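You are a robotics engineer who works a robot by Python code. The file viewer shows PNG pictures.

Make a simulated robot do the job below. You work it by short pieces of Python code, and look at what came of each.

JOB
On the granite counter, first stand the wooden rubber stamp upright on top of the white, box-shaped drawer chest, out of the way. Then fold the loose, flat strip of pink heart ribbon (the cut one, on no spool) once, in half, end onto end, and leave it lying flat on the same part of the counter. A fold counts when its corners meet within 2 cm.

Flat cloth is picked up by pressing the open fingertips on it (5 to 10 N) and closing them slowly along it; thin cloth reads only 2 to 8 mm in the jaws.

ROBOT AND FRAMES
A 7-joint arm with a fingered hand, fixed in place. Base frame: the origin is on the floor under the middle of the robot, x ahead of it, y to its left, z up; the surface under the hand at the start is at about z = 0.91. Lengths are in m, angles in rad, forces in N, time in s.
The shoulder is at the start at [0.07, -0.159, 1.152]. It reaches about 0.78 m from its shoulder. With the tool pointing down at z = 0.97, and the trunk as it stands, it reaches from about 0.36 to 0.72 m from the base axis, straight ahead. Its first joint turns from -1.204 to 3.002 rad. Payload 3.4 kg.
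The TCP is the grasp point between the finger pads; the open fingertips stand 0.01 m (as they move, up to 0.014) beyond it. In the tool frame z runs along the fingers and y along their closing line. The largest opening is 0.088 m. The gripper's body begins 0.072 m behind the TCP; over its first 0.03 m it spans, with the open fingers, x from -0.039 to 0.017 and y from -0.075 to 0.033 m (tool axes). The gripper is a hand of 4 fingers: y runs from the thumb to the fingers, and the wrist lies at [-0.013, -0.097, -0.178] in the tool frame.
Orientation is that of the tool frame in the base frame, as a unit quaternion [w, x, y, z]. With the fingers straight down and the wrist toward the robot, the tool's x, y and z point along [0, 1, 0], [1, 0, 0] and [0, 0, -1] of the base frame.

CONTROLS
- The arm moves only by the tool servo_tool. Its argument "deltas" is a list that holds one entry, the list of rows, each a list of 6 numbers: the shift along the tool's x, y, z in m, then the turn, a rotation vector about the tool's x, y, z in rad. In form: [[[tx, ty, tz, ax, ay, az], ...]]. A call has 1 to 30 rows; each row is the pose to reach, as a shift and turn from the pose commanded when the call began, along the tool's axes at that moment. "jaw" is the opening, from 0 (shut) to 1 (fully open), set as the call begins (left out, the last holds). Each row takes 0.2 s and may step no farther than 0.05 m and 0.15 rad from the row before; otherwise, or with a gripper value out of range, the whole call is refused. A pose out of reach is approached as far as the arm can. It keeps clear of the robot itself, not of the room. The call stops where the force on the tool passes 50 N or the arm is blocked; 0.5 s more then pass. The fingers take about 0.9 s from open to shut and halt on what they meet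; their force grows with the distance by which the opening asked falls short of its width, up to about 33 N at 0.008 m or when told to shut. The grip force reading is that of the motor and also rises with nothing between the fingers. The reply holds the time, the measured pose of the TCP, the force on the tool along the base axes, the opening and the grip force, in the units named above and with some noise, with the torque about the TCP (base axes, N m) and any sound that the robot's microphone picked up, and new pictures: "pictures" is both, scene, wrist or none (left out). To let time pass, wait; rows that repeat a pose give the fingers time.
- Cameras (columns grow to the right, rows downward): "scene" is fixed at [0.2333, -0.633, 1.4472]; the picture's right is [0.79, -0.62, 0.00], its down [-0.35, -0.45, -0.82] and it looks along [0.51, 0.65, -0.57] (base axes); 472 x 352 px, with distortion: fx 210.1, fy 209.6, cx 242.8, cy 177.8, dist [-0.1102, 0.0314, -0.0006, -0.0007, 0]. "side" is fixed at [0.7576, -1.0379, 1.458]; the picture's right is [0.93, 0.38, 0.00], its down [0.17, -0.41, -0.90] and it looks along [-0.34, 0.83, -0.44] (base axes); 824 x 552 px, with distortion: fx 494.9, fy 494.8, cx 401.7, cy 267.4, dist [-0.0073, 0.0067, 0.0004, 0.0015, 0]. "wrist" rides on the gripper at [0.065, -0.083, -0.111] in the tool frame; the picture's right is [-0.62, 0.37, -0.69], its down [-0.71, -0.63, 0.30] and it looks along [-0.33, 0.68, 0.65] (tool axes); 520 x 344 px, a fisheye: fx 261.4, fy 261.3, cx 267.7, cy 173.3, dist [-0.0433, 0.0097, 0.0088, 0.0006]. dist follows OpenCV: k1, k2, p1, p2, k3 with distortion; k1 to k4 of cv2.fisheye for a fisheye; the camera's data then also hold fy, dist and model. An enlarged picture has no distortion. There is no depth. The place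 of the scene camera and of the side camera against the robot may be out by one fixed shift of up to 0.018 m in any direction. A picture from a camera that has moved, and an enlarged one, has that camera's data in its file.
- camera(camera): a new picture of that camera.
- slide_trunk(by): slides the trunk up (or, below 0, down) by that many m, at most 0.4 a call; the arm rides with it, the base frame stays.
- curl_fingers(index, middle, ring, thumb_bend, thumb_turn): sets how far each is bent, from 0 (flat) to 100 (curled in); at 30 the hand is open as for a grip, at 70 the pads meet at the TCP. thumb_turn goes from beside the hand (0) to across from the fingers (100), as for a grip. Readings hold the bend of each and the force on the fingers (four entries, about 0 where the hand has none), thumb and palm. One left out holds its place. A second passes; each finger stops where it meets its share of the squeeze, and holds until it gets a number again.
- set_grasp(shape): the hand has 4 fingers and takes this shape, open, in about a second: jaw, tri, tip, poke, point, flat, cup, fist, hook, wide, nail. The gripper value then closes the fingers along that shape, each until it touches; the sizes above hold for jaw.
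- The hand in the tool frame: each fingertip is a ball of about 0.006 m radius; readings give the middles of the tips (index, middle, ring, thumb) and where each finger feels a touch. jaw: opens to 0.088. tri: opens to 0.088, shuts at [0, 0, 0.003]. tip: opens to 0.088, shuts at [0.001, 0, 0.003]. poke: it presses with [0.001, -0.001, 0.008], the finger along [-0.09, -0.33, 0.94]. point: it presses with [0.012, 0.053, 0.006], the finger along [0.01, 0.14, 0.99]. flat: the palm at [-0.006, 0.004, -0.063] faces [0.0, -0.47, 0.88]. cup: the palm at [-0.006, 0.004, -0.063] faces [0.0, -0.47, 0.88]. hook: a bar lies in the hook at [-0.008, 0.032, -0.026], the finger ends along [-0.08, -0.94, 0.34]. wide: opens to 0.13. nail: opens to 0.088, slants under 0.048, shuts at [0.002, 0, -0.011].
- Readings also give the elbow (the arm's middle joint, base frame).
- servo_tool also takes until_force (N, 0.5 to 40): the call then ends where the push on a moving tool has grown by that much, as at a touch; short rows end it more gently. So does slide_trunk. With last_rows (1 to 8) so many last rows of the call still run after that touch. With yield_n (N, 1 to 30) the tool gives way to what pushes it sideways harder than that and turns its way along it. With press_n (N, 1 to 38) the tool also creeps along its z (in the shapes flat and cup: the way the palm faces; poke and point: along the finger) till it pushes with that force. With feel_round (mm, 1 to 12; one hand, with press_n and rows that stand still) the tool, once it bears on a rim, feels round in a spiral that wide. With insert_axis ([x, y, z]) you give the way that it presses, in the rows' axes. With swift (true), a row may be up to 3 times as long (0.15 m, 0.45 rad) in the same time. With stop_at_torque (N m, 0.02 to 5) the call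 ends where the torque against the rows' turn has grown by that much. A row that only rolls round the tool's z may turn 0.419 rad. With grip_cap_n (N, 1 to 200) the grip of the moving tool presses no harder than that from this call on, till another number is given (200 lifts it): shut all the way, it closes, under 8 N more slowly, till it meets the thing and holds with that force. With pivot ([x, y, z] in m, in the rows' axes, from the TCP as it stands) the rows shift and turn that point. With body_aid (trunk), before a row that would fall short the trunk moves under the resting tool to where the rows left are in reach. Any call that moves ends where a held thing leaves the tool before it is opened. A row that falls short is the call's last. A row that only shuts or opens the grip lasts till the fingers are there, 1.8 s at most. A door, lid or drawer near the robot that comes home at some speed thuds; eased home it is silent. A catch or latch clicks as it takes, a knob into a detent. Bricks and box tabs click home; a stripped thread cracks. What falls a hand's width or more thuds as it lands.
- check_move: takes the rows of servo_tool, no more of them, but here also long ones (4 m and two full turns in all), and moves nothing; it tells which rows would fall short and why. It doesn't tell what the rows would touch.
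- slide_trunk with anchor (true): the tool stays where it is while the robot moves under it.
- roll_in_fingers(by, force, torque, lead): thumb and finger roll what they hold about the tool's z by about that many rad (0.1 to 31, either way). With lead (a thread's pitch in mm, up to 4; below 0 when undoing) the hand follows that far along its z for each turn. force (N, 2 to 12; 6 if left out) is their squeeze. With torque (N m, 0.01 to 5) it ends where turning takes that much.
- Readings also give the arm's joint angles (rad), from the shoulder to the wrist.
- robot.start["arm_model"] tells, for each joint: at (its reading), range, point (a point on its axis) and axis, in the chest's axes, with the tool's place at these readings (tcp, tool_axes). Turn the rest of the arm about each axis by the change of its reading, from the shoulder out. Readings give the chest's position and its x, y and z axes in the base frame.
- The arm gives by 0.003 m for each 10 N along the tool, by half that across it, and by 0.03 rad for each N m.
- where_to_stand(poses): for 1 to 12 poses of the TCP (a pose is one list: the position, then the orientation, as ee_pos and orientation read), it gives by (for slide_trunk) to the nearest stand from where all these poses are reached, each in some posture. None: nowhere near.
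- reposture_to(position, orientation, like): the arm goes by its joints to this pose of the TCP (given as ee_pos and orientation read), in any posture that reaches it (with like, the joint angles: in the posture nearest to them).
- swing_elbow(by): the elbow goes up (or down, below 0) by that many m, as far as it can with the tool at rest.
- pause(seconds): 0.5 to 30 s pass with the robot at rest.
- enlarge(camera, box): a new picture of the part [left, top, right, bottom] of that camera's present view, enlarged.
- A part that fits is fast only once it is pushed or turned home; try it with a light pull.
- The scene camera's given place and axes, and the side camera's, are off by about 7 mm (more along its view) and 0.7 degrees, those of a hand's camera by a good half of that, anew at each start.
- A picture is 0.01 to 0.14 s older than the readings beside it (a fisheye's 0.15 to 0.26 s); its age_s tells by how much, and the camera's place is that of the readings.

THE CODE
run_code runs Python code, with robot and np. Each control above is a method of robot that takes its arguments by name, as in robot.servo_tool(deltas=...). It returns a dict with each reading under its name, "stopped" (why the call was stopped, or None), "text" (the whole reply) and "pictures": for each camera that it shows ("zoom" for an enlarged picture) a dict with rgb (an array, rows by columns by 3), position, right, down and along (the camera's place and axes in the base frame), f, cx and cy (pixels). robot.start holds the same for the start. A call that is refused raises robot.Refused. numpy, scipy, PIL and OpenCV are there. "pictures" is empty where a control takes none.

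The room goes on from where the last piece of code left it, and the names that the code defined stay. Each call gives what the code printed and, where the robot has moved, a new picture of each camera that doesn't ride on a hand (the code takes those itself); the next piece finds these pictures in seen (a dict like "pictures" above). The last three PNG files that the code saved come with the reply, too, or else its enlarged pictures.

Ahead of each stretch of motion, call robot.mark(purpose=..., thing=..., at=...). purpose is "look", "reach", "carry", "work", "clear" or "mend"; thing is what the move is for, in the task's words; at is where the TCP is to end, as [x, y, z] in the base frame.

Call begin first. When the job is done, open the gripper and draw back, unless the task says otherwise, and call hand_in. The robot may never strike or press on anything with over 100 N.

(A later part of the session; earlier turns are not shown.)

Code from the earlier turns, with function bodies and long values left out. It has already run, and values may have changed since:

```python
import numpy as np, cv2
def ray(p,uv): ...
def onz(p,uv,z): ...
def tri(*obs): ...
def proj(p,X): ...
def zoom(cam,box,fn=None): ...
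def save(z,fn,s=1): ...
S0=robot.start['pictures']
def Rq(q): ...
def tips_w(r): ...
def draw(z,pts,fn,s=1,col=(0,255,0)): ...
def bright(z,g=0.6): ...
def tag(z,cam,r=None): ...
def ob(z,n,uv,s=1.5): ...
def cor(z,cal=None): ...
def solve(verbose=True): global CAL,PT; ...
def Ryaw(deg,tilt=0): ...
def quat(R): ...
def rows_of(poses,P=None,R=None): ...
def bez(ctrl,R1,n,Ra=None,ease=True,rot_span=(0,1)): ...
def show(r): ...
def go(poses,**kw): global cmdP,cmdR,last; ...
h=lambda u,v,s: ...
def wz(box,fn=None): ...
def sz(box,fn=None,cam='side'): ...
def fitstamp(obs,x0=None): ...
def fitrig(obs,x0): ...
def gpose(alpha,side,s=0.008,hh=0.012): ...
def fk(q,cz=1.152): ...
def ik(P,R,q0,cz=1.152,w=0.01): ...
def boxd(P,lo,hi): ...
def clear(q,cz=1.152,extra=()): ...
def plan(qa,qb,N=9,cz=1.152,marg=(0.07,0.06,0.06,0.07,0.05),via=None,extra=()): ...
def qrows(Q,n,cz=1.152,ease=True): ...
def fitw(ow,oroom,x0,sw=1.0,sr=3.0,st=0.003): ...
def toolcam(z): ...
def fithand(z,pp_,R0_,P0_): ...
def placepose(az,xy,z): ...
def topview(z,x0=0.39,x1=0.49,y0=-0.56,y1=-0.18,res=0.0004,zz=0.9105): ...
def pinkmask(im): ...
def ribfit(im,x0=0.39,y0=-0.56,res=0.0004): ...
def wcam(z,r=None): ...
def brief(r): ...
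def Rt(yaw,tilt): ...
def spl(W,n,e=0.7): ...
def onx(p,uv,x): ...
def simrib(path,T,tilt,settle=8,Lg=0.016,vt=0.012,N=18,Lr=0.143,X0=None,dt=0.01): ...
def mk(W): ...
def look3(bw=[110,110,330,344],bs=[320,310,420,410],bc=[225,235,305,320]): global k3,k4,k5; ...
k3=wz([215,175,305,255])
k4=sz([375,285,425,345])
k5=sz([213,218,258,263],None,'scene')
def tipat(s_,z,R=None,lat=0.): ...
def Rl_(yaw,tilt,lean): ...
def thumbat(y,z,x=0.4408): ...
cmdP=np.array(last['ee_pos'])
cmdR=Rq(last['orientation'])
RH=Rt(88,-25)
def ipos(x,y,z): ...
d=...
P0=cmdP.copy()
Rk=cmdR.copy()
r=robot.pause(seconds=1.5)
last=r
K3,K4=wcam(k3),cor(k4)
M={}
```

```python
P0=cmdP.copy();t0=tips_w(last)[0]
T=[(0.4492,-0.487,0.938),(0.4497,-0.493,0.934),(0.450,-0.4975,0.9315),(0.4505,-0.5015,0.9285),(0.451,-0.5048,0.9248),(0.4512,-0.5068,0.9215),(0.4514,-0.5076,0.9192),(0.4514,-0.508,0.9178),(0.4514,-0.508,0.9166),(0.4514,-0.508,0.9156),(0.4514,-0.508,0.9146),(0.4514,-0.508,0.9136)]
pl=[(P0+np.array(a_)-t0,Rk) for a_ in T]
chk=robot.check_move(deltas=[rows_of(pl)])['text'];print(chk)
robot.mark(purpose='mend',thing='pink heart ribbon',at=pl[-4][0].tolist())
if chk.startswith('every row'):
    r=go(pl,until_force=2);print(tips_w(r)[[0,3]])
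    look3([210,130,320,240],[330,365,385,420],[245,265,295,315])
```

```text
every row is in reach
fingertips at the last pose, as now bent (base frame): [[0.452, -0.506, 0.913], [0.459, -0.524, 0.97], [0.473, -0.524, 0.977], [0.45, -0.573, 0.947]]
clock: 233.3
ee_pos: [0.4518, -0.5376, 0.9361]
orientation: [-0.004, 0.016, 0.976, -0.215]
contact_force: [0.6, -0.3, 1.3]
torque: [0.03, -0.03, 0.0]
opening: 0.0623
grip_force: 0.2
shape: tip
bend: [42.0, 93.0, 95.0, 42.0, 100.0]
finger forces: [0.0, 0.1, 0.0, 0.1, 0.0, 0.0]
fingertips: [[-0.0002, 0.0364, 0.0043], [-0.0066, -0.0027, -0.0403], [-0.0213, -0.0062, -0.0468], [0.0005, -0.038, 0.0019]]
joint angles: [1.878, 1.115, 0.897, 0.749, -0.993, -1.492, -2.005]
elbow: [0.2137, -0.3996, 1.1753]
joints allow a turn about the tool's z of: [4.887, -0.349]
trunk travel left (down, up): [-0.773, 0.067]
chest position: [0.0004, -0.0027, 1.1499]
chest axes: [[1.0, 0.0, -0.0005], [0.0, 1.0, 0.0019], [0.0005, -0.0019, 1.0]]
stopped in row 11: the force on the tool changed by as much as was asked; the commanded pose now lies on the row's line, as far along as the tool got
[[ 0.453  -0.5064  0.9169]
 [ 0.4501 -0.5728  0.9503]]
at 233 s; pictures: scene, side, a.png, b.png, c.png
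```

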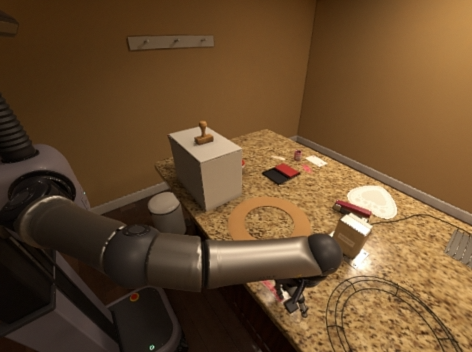

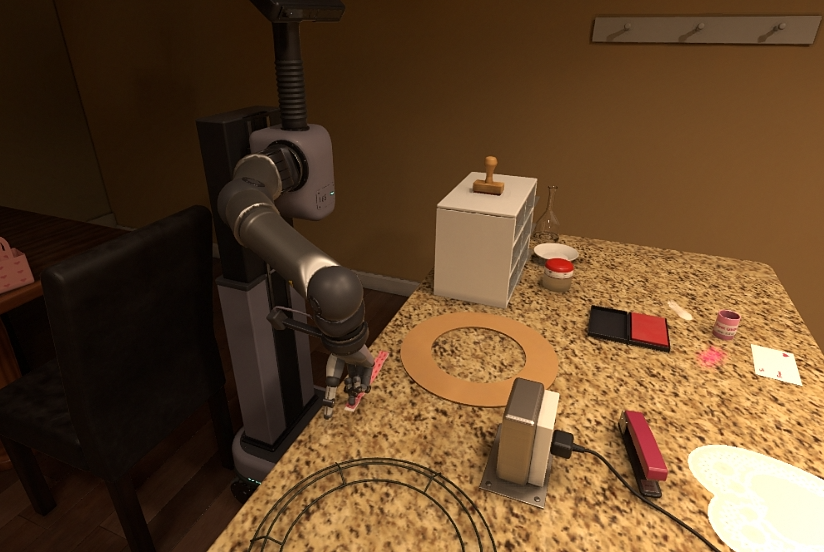

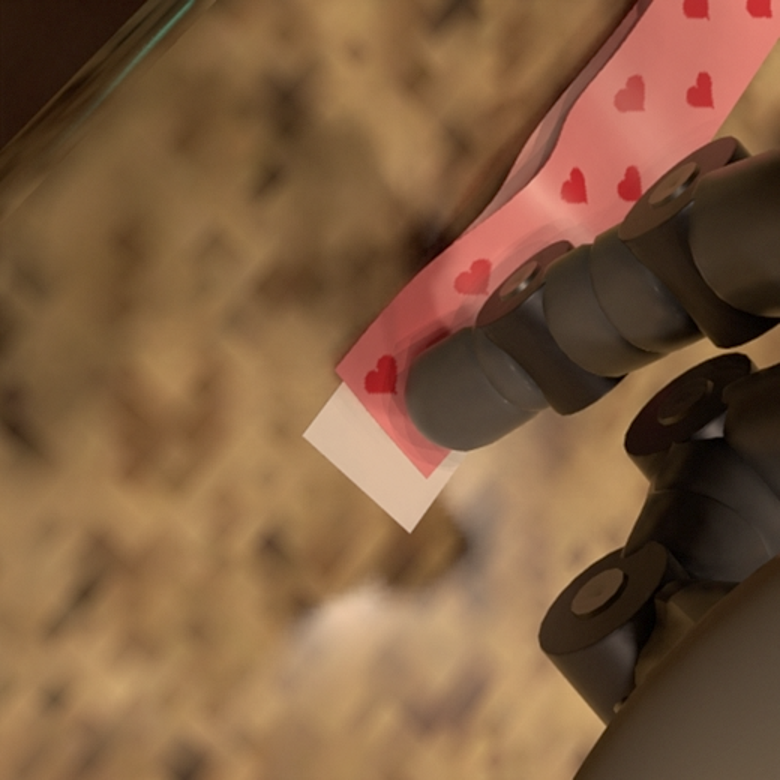

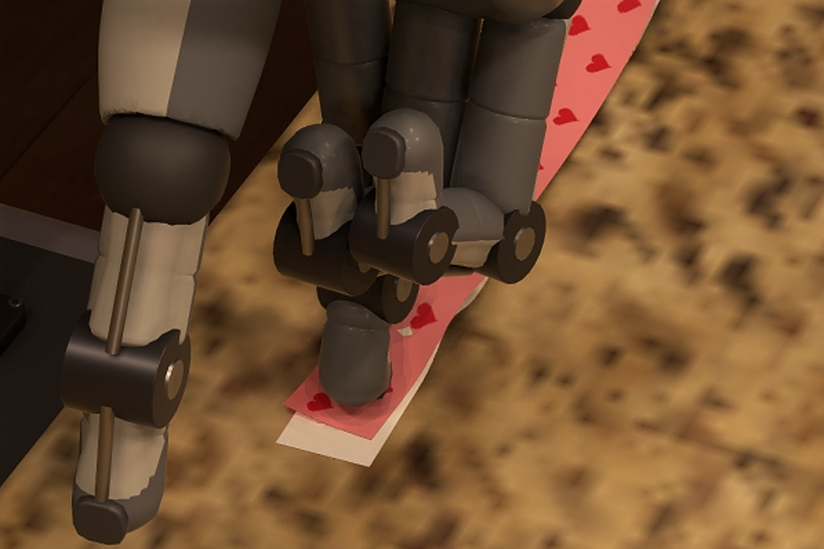

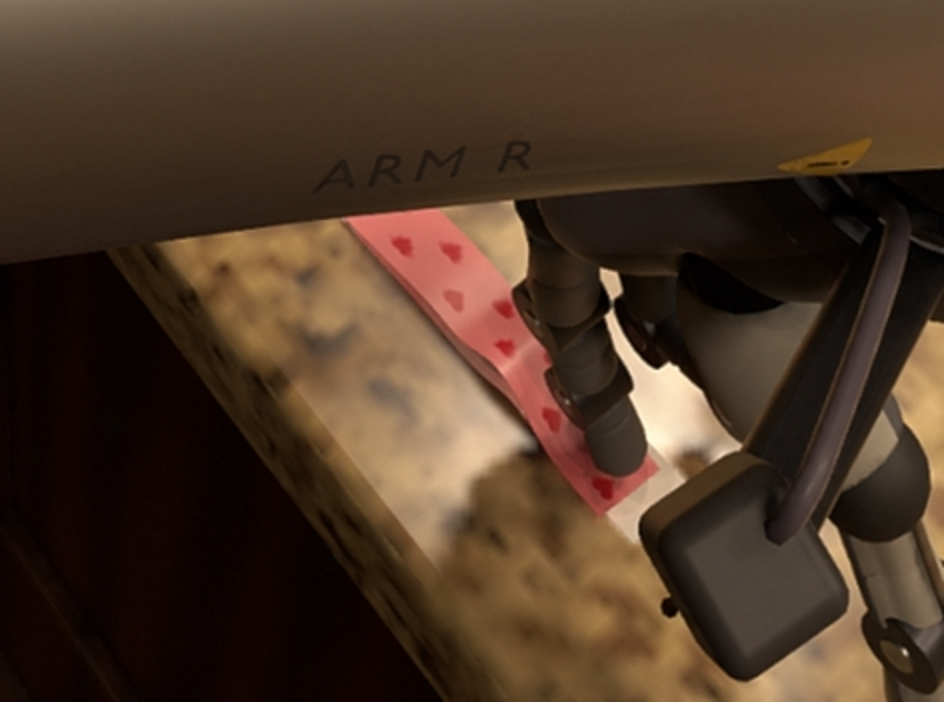

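```python
P0=cmdP.copy();Rk=cmdR.copy()
print(P0)
robot.mark(purpose='clear',thing='pink heart ribbon',at=list(map(float,P0+[0,0.004,0.026])))
r=go([(P0+[0,0.001*i,d],Rk) for i,d in enumerate((.003,.008,.014,.02,.026))])
brief(r)
r=robot.pause(seconds=1.5)
look3([185,160,295,270],[330,365,385,420],[245,265,295,315])
```

```text
[ 0.4518 -0.5376  0.9361]
clock: 234.7
ee_pos: [0.4514, -0.5343, 0.9613]
orientation: [-0.003, 0.016, 0.976, -0.217]
contact_force: [-0.2, -0.1, 0.1]
torque: [0.03, -0.01, 0.0]
opening: 0.0623
grip_force: 0.0
shape: tip
bend: [42.0, 93.0, 95.0, 42.0, 100.0]
finger forces: [0.0, 0.0, 0.1, 0.0, 0.0, 0.0]
fingertips: [[-0.0002, 0.0364, 0.0043], [-0.0066, -0.0027, -0.0403], [-0.0213, -0.0062, -0.0468], [0.0005, -0.038, 0.0019]]
joint angles: [1.962, 1.122, 0.885, 0.78, -1.025, -1.541, -1.969]
elbow: [0.2101, -0.4004, 1.1886]
joints allow a turn about the tool's z of: [4.712, -0.524]
trunk travel left (down, up): [-0.773, 0.067]
chest position: [0.0004, -0.0027, 1.1499]
chest axes: [[1.0, 0.0, -0.0005], [0.0, 1.0, 0.0019], [0.0005, -0.0019, 1.0]]
{'stopped': None, 'clock': 234.7, 'ee_pos': [0.4514, -0.5343, 0.9613], 'contact_force': [-0.2, -0.1, 0.1], 'mean force': None, 'opening': 0.0623, 'grip_force': 0.0, 'finger forces': [0.0, 0.0, 0.1, 0.0, 0.0, 0.0], 'fingertips': [[-0.0002, 0.0364, 0.0043], [-0.0066, -0.0027, -0.0403], [-0.0213, -0.0062, -0.0468], [0.0005, -0.038, 0.0019]], 'touch': None}
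at 236 s; pictures: scene, side, a.png, b.png, c.png
```

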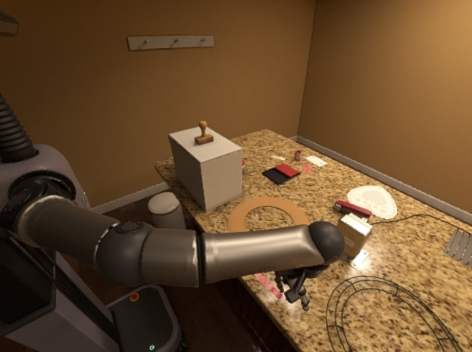

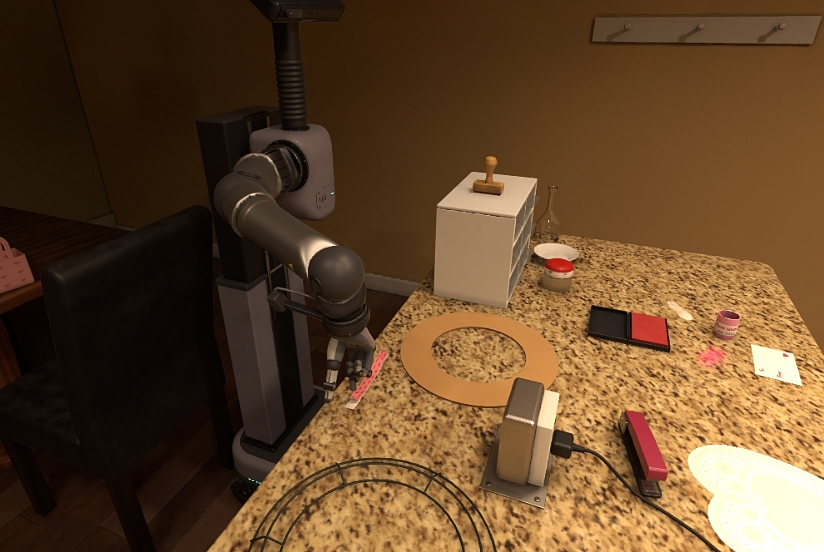

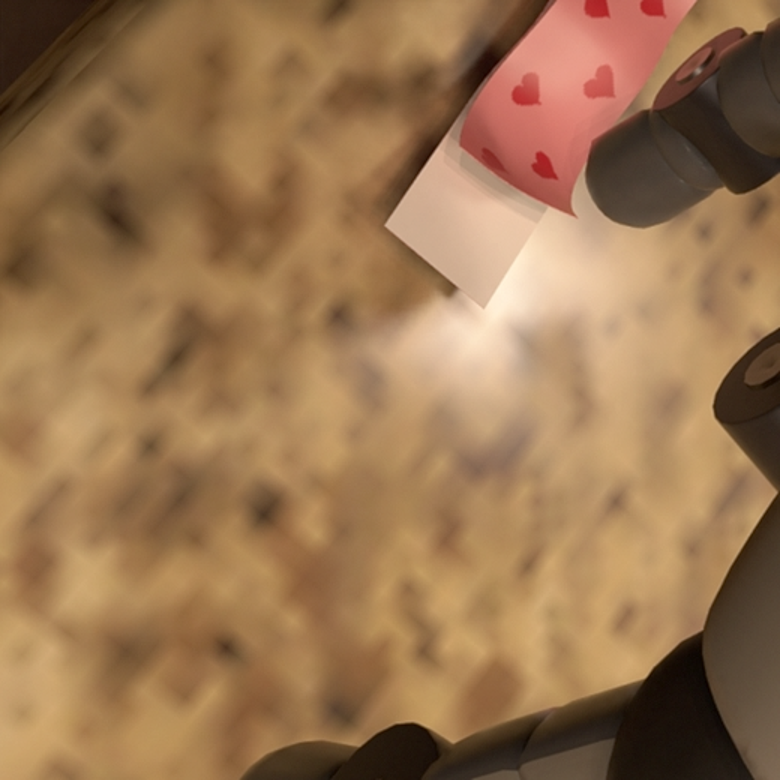

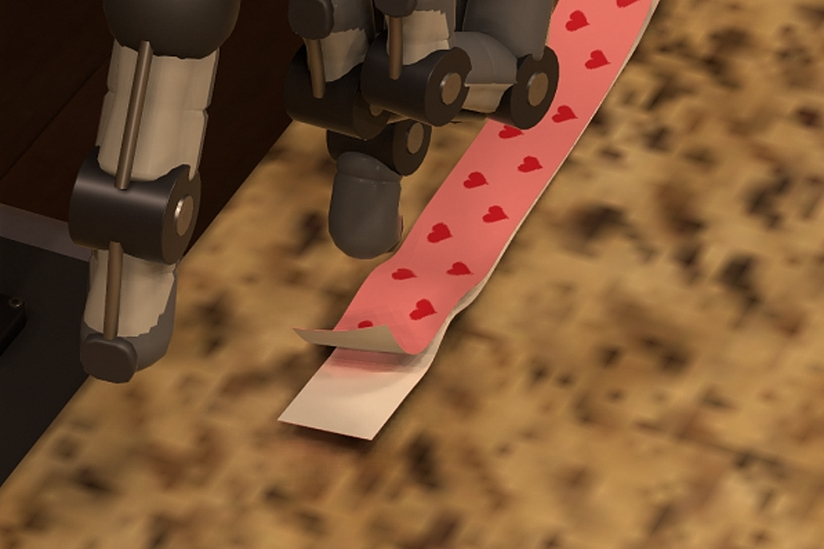

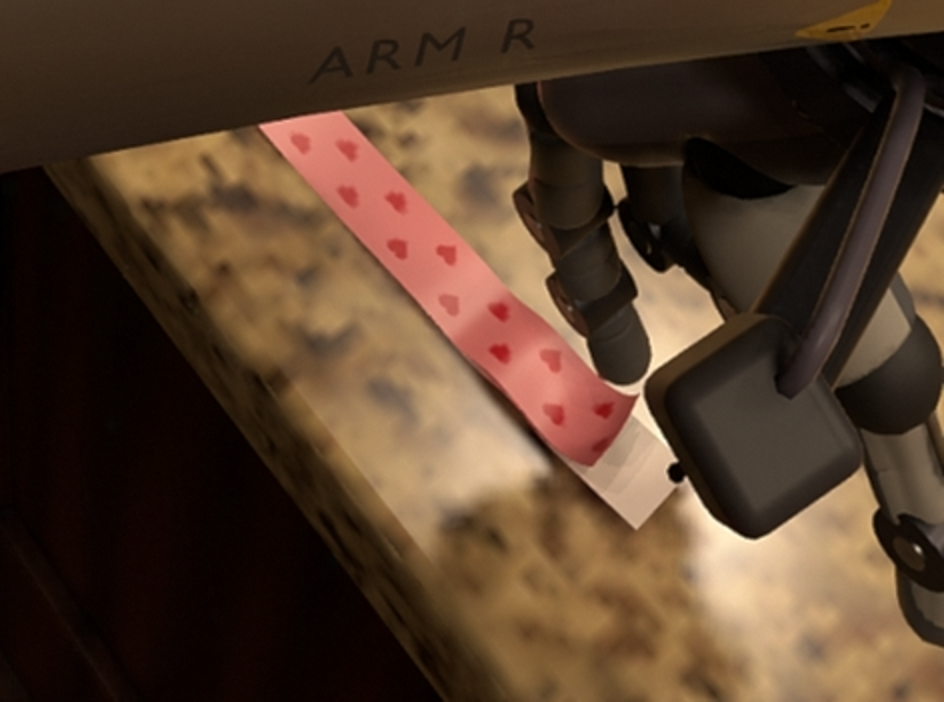

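```python
pts={'T1':((293,328),(460,145),(592,466)),'T2':((387,328),(577,218),(637,394)),'L1':((278,420),(385,226),(637,529)),'L2':((372,439),(485,308),None)}
res={}
for k,(s,w,c) in pts.items():
    a=tri((cor(k4),s),(wcam(k3),h(*w,1.5)))
    print(k,a)
    res[k]=a[0] if isinstance(a,tuple) else a
    if c: print('   scene',tri((cor(k4),s),(cor(k5),h(*c,2))))
for a,b in (('T1','L1'),('T2','L2'),('T1','T2'),('L1','L2')):
    print(a,b,np.linalg.norm(res[a]-res[b]),res[a]-res[b])
```

```text
T1 (array([ 0.4421, -0.5096,  0.9253]), [0.0009, 0.0009])
   scene (array([ 0.4414, -0.5064,  0.9234]), [0.0003, 0.0003])
T2 (array([ 0.4574, -0.5067,  0.928 ]), [0.0008, 0.0008])
   scene (array([ 0.4564, -0.5031,  0.9258]), [0.0004, 0.0004])
L1 (array([ 0.4446, -0.5201,  0.9164]), [0.0008, 0.0008])
   scene (array([ 0.4439, -0.5169,  0.9143]), [0.0003, 0.0003])
L2 (array([ 0.4604, -0.5189,  0.9169]), [0.0009, 0.0009])
T1 L1 0.013989639023219983 [-0.0025  0.0105  0.0089]
T2 L2 0.01676454592286948 [-0.003   0.0122  0.0111]
T1 T2 0.01580474612260506 [-0.0153 -0.0029 -0.0027]
L1 L2 0.01585339080449351 [-0.0158 -0.0012 -0.0005]
at 236 s; pictures: none, as the robot has not moved
```

```python
old3,old4,old5=k3,k4,k5
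r=robot.pause(seconds=4)
look3([185,160,295,270],[330,365,385,420],[245,265,295,315])
print(np.abs(old4['rgb'].astype(int)-k4['rgb']).mean())
```

```text
0.9299358645610436
at 240 s; pictures: scene, side, a.png, b.png, c.png
```

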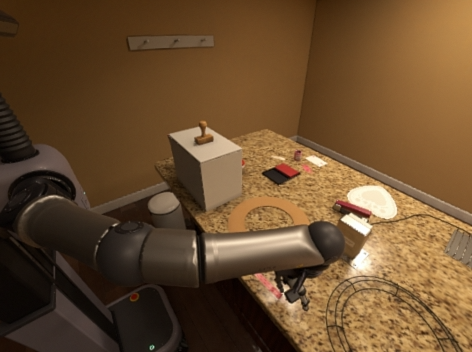

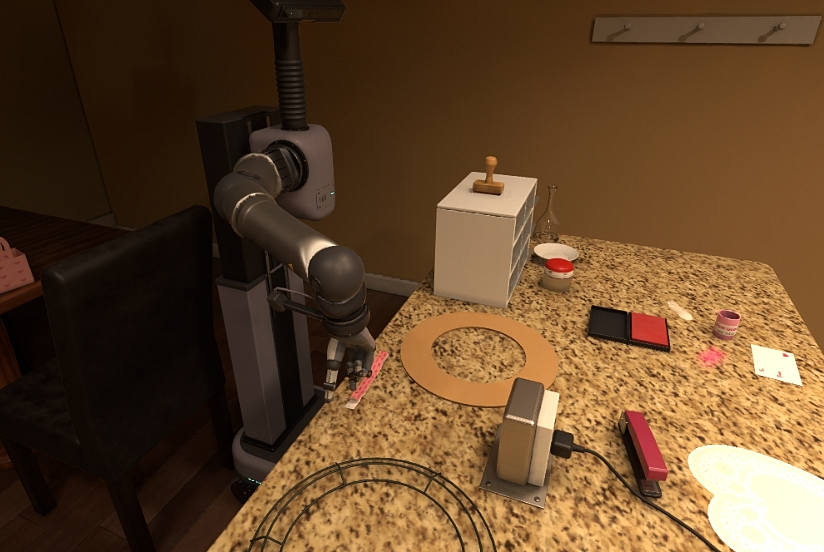

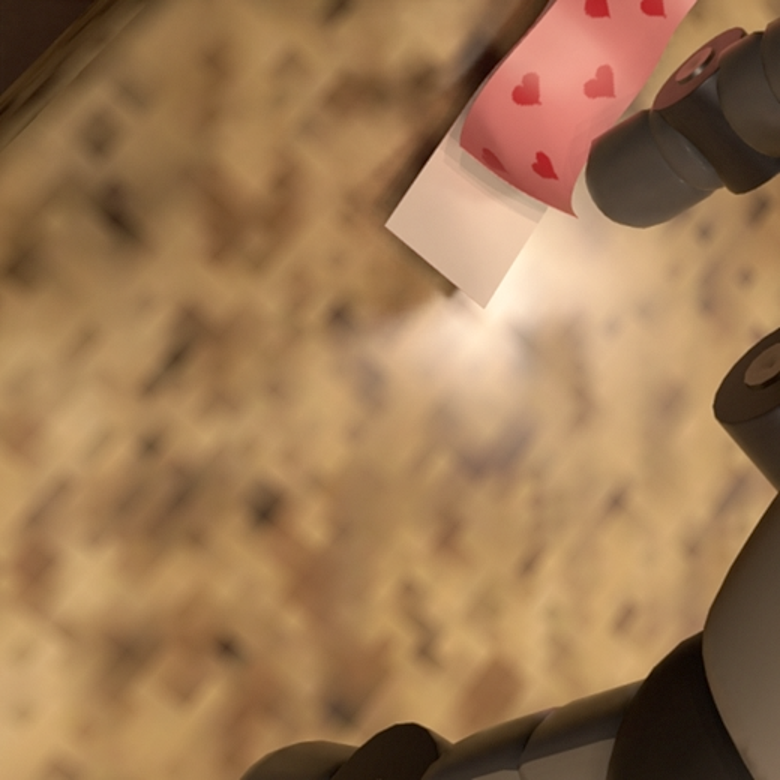

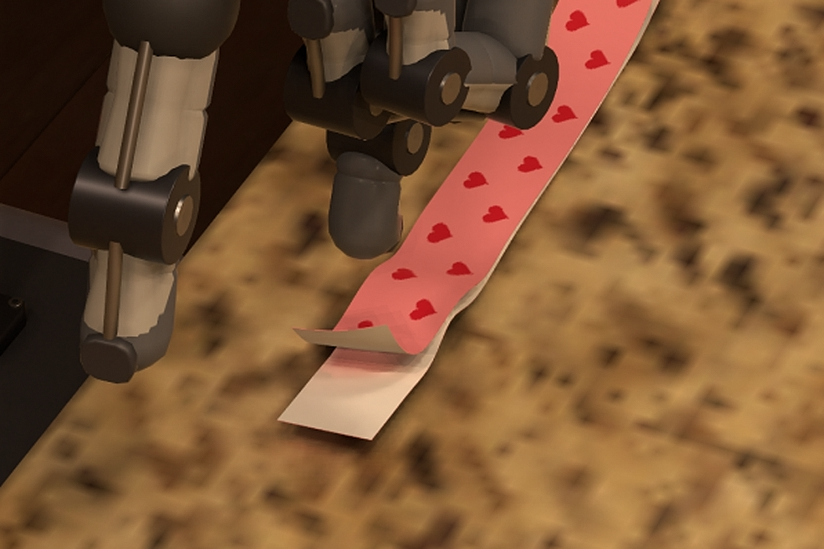

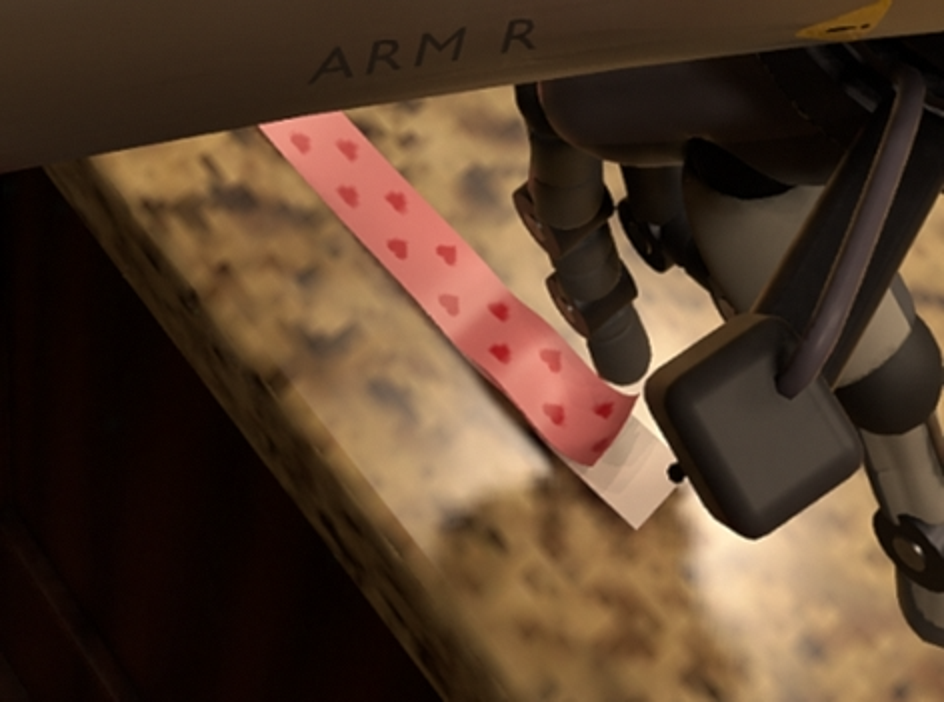

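```python
P0=cmdP.copy();Rk=cmdR.copy()
E=np.array([0.405,-0.50,1.10])
ts=[0.08,0.22,0.4,0.6,0.78,0.92,1.0]
C=P0+[0,0.004,0.08]
poses=[((1-t)**2*P0+2*t*(1-t)*C+t*t*E,Rk) for t in ts]
c=robot.check_move(deltas=[rows_of(poses)]);print(c['text'])
```

```text
every row is in reach
fingertips at the last pose, as now bent (base frame): [[0.406, -0.467, 1.08], [0.412, -0.485, 1.137], [0.426, -0.485, 1.145], [0.404, -0.534, 1.114]]
at 240 s; pictures: scene, side
```

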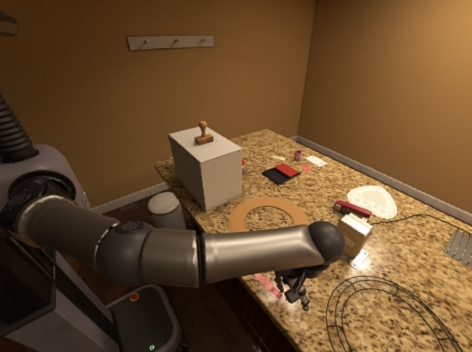

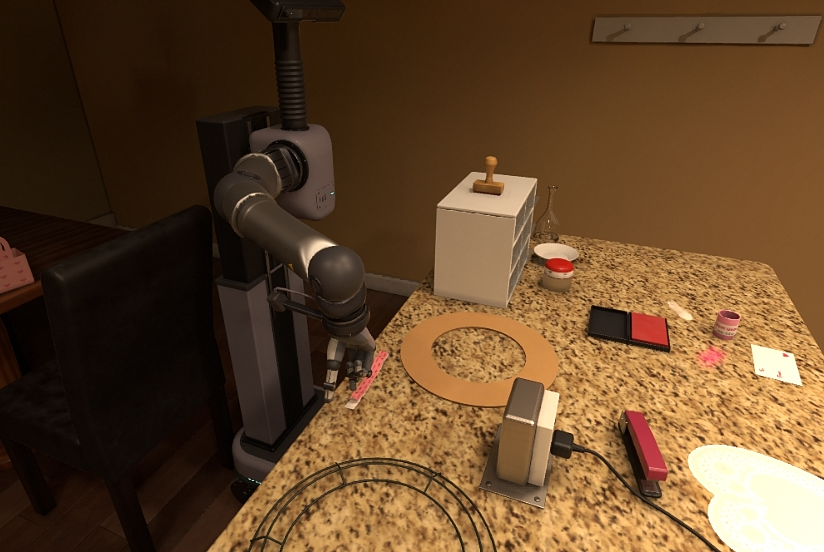

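```python
robot.mark(purpose='clear',thing='pink heart ribbon',at=list(map(float,E)))
r=go(poses,jaw=1.0)
k4=sz([325,335,410,420]);save(k4,'a.png')
k6=sz([450,140,540,215]);save(k6,'b.png')
now=robot.camera(camera='side')['pictures']['side']['rgb']
from PIL import Image
import cv2
a=cv2.GaussianBlur(S0['side']['rgb'],(0,0),1.2).astype(float);b=cv2.GaussianBlur(now,(0,0),1.2).astype(float)
d=np.clip(np.abs(a*(b.mean()/a.mean())-b).max(2)*4,0,255).astype(np.uint8)
Image.fromarray(np.vstack([S0['side']['rgb'],np.dstack([d]*3)])).save('c.png')
```

```text
clock: 242.1
ee_pos: [0.4036, -0.5005, 1.0997]
orientation: [-0.002, 0.016, 0.976, -0.217]
contact_force: [-0.3, 0.5, 0.0]
torque: [0.03, 0.03, -0.02]
opening: 0.077
grip_force: 0.1
shape: tip
bend: [32.0, 93.0, 95.0, 33.0, 98.0]
finger forces: [0.1, 0.0, 0.0, 0.0, 0.0, 0.1]
fingertips: [[0.0, 0.0489, 0.0024], [-0.0066, -0.0027, -0.0403], [-0.0213, -0.0062, -0.0468], [-0.0012, -0.0502, 0.0013]]
joint angles: [2.489, 1.264, 0.853, 1.11, -1.213, -1.866, -1.707]
elbow: [0.1501, -0.4187, 1.2214]
joints allow a turn about the tool's z of: [4.538, -1.222]
trunk travel left (down, up): [-0.773, 0.067]
chest position: [-0.0, -0.0028, 1.1499]
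chest axes: [[1.0, 0.0, -0.0001], [0.0, 1.0, 0.002], [0.0001, -0.002, 1.0]]
at 245 s; pictures: scene, side, a.png, b.png, c.png
```

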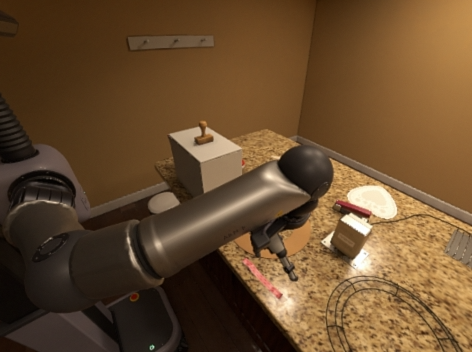

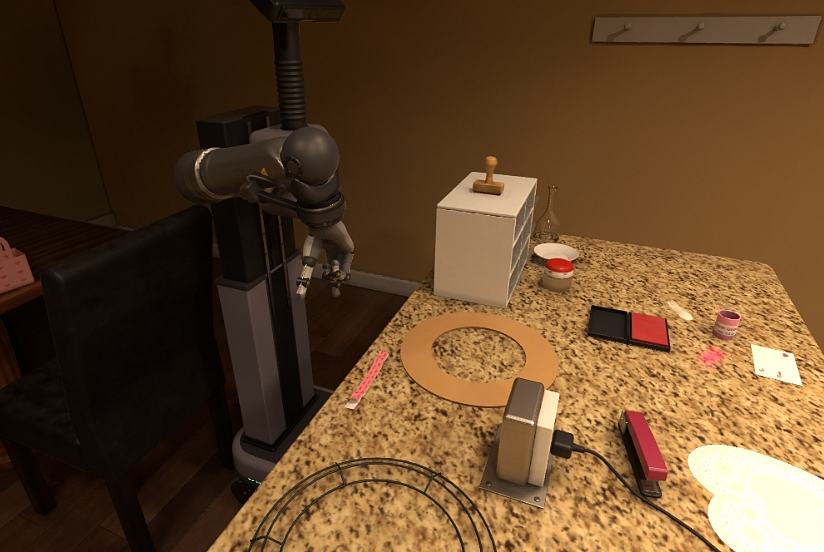

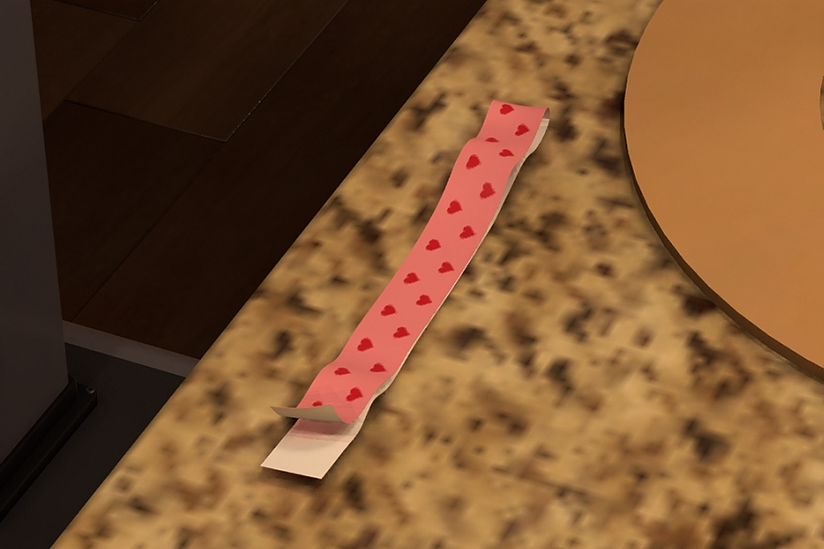

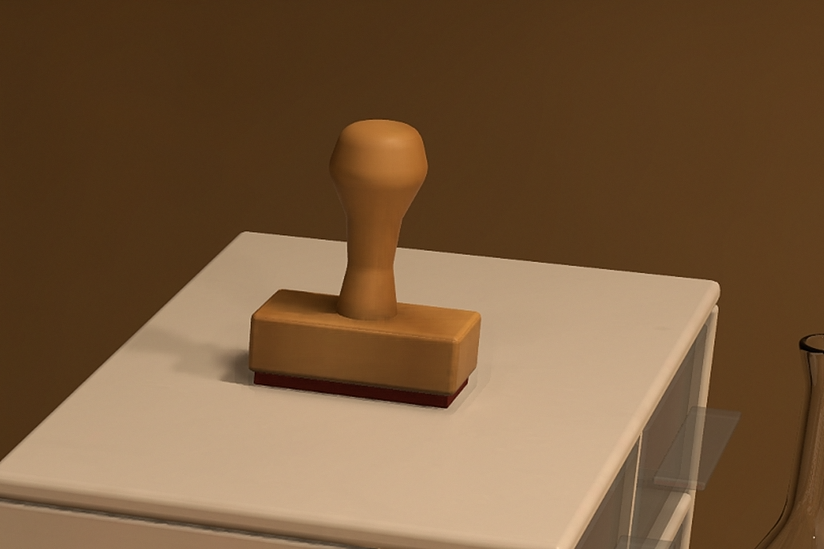

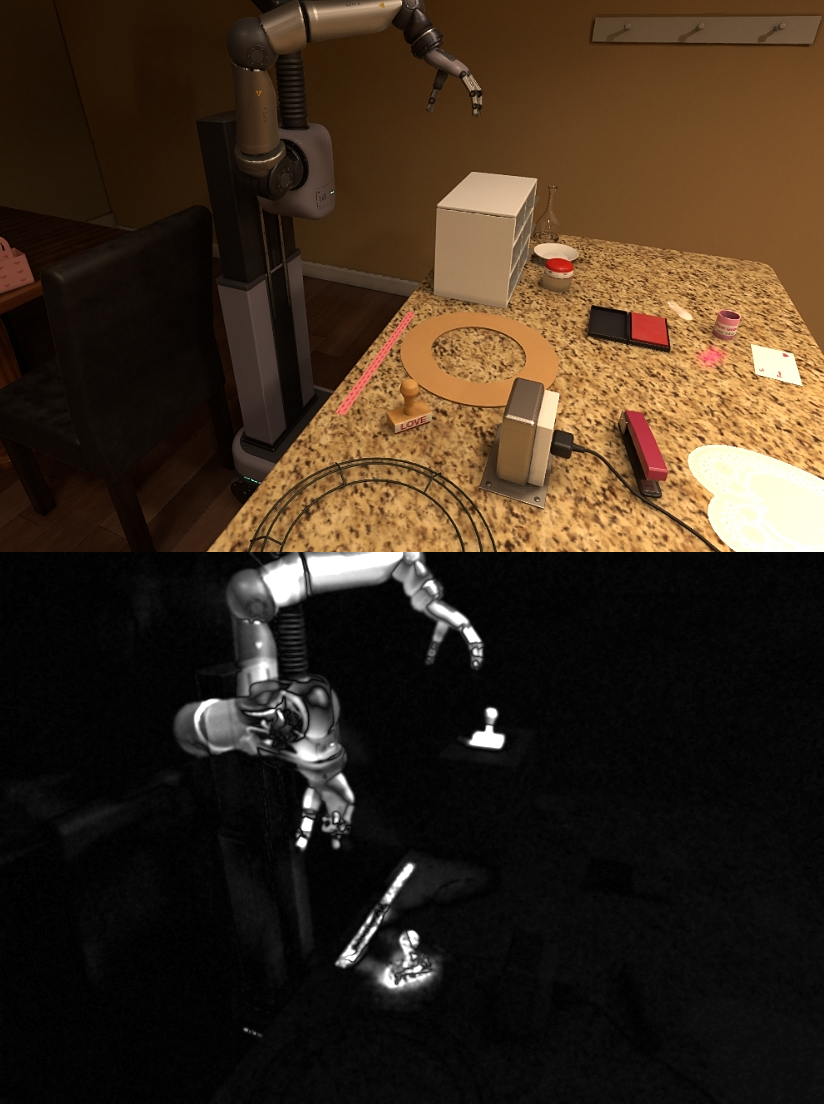

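Request:
hand_in()

```text
Handed in.
```

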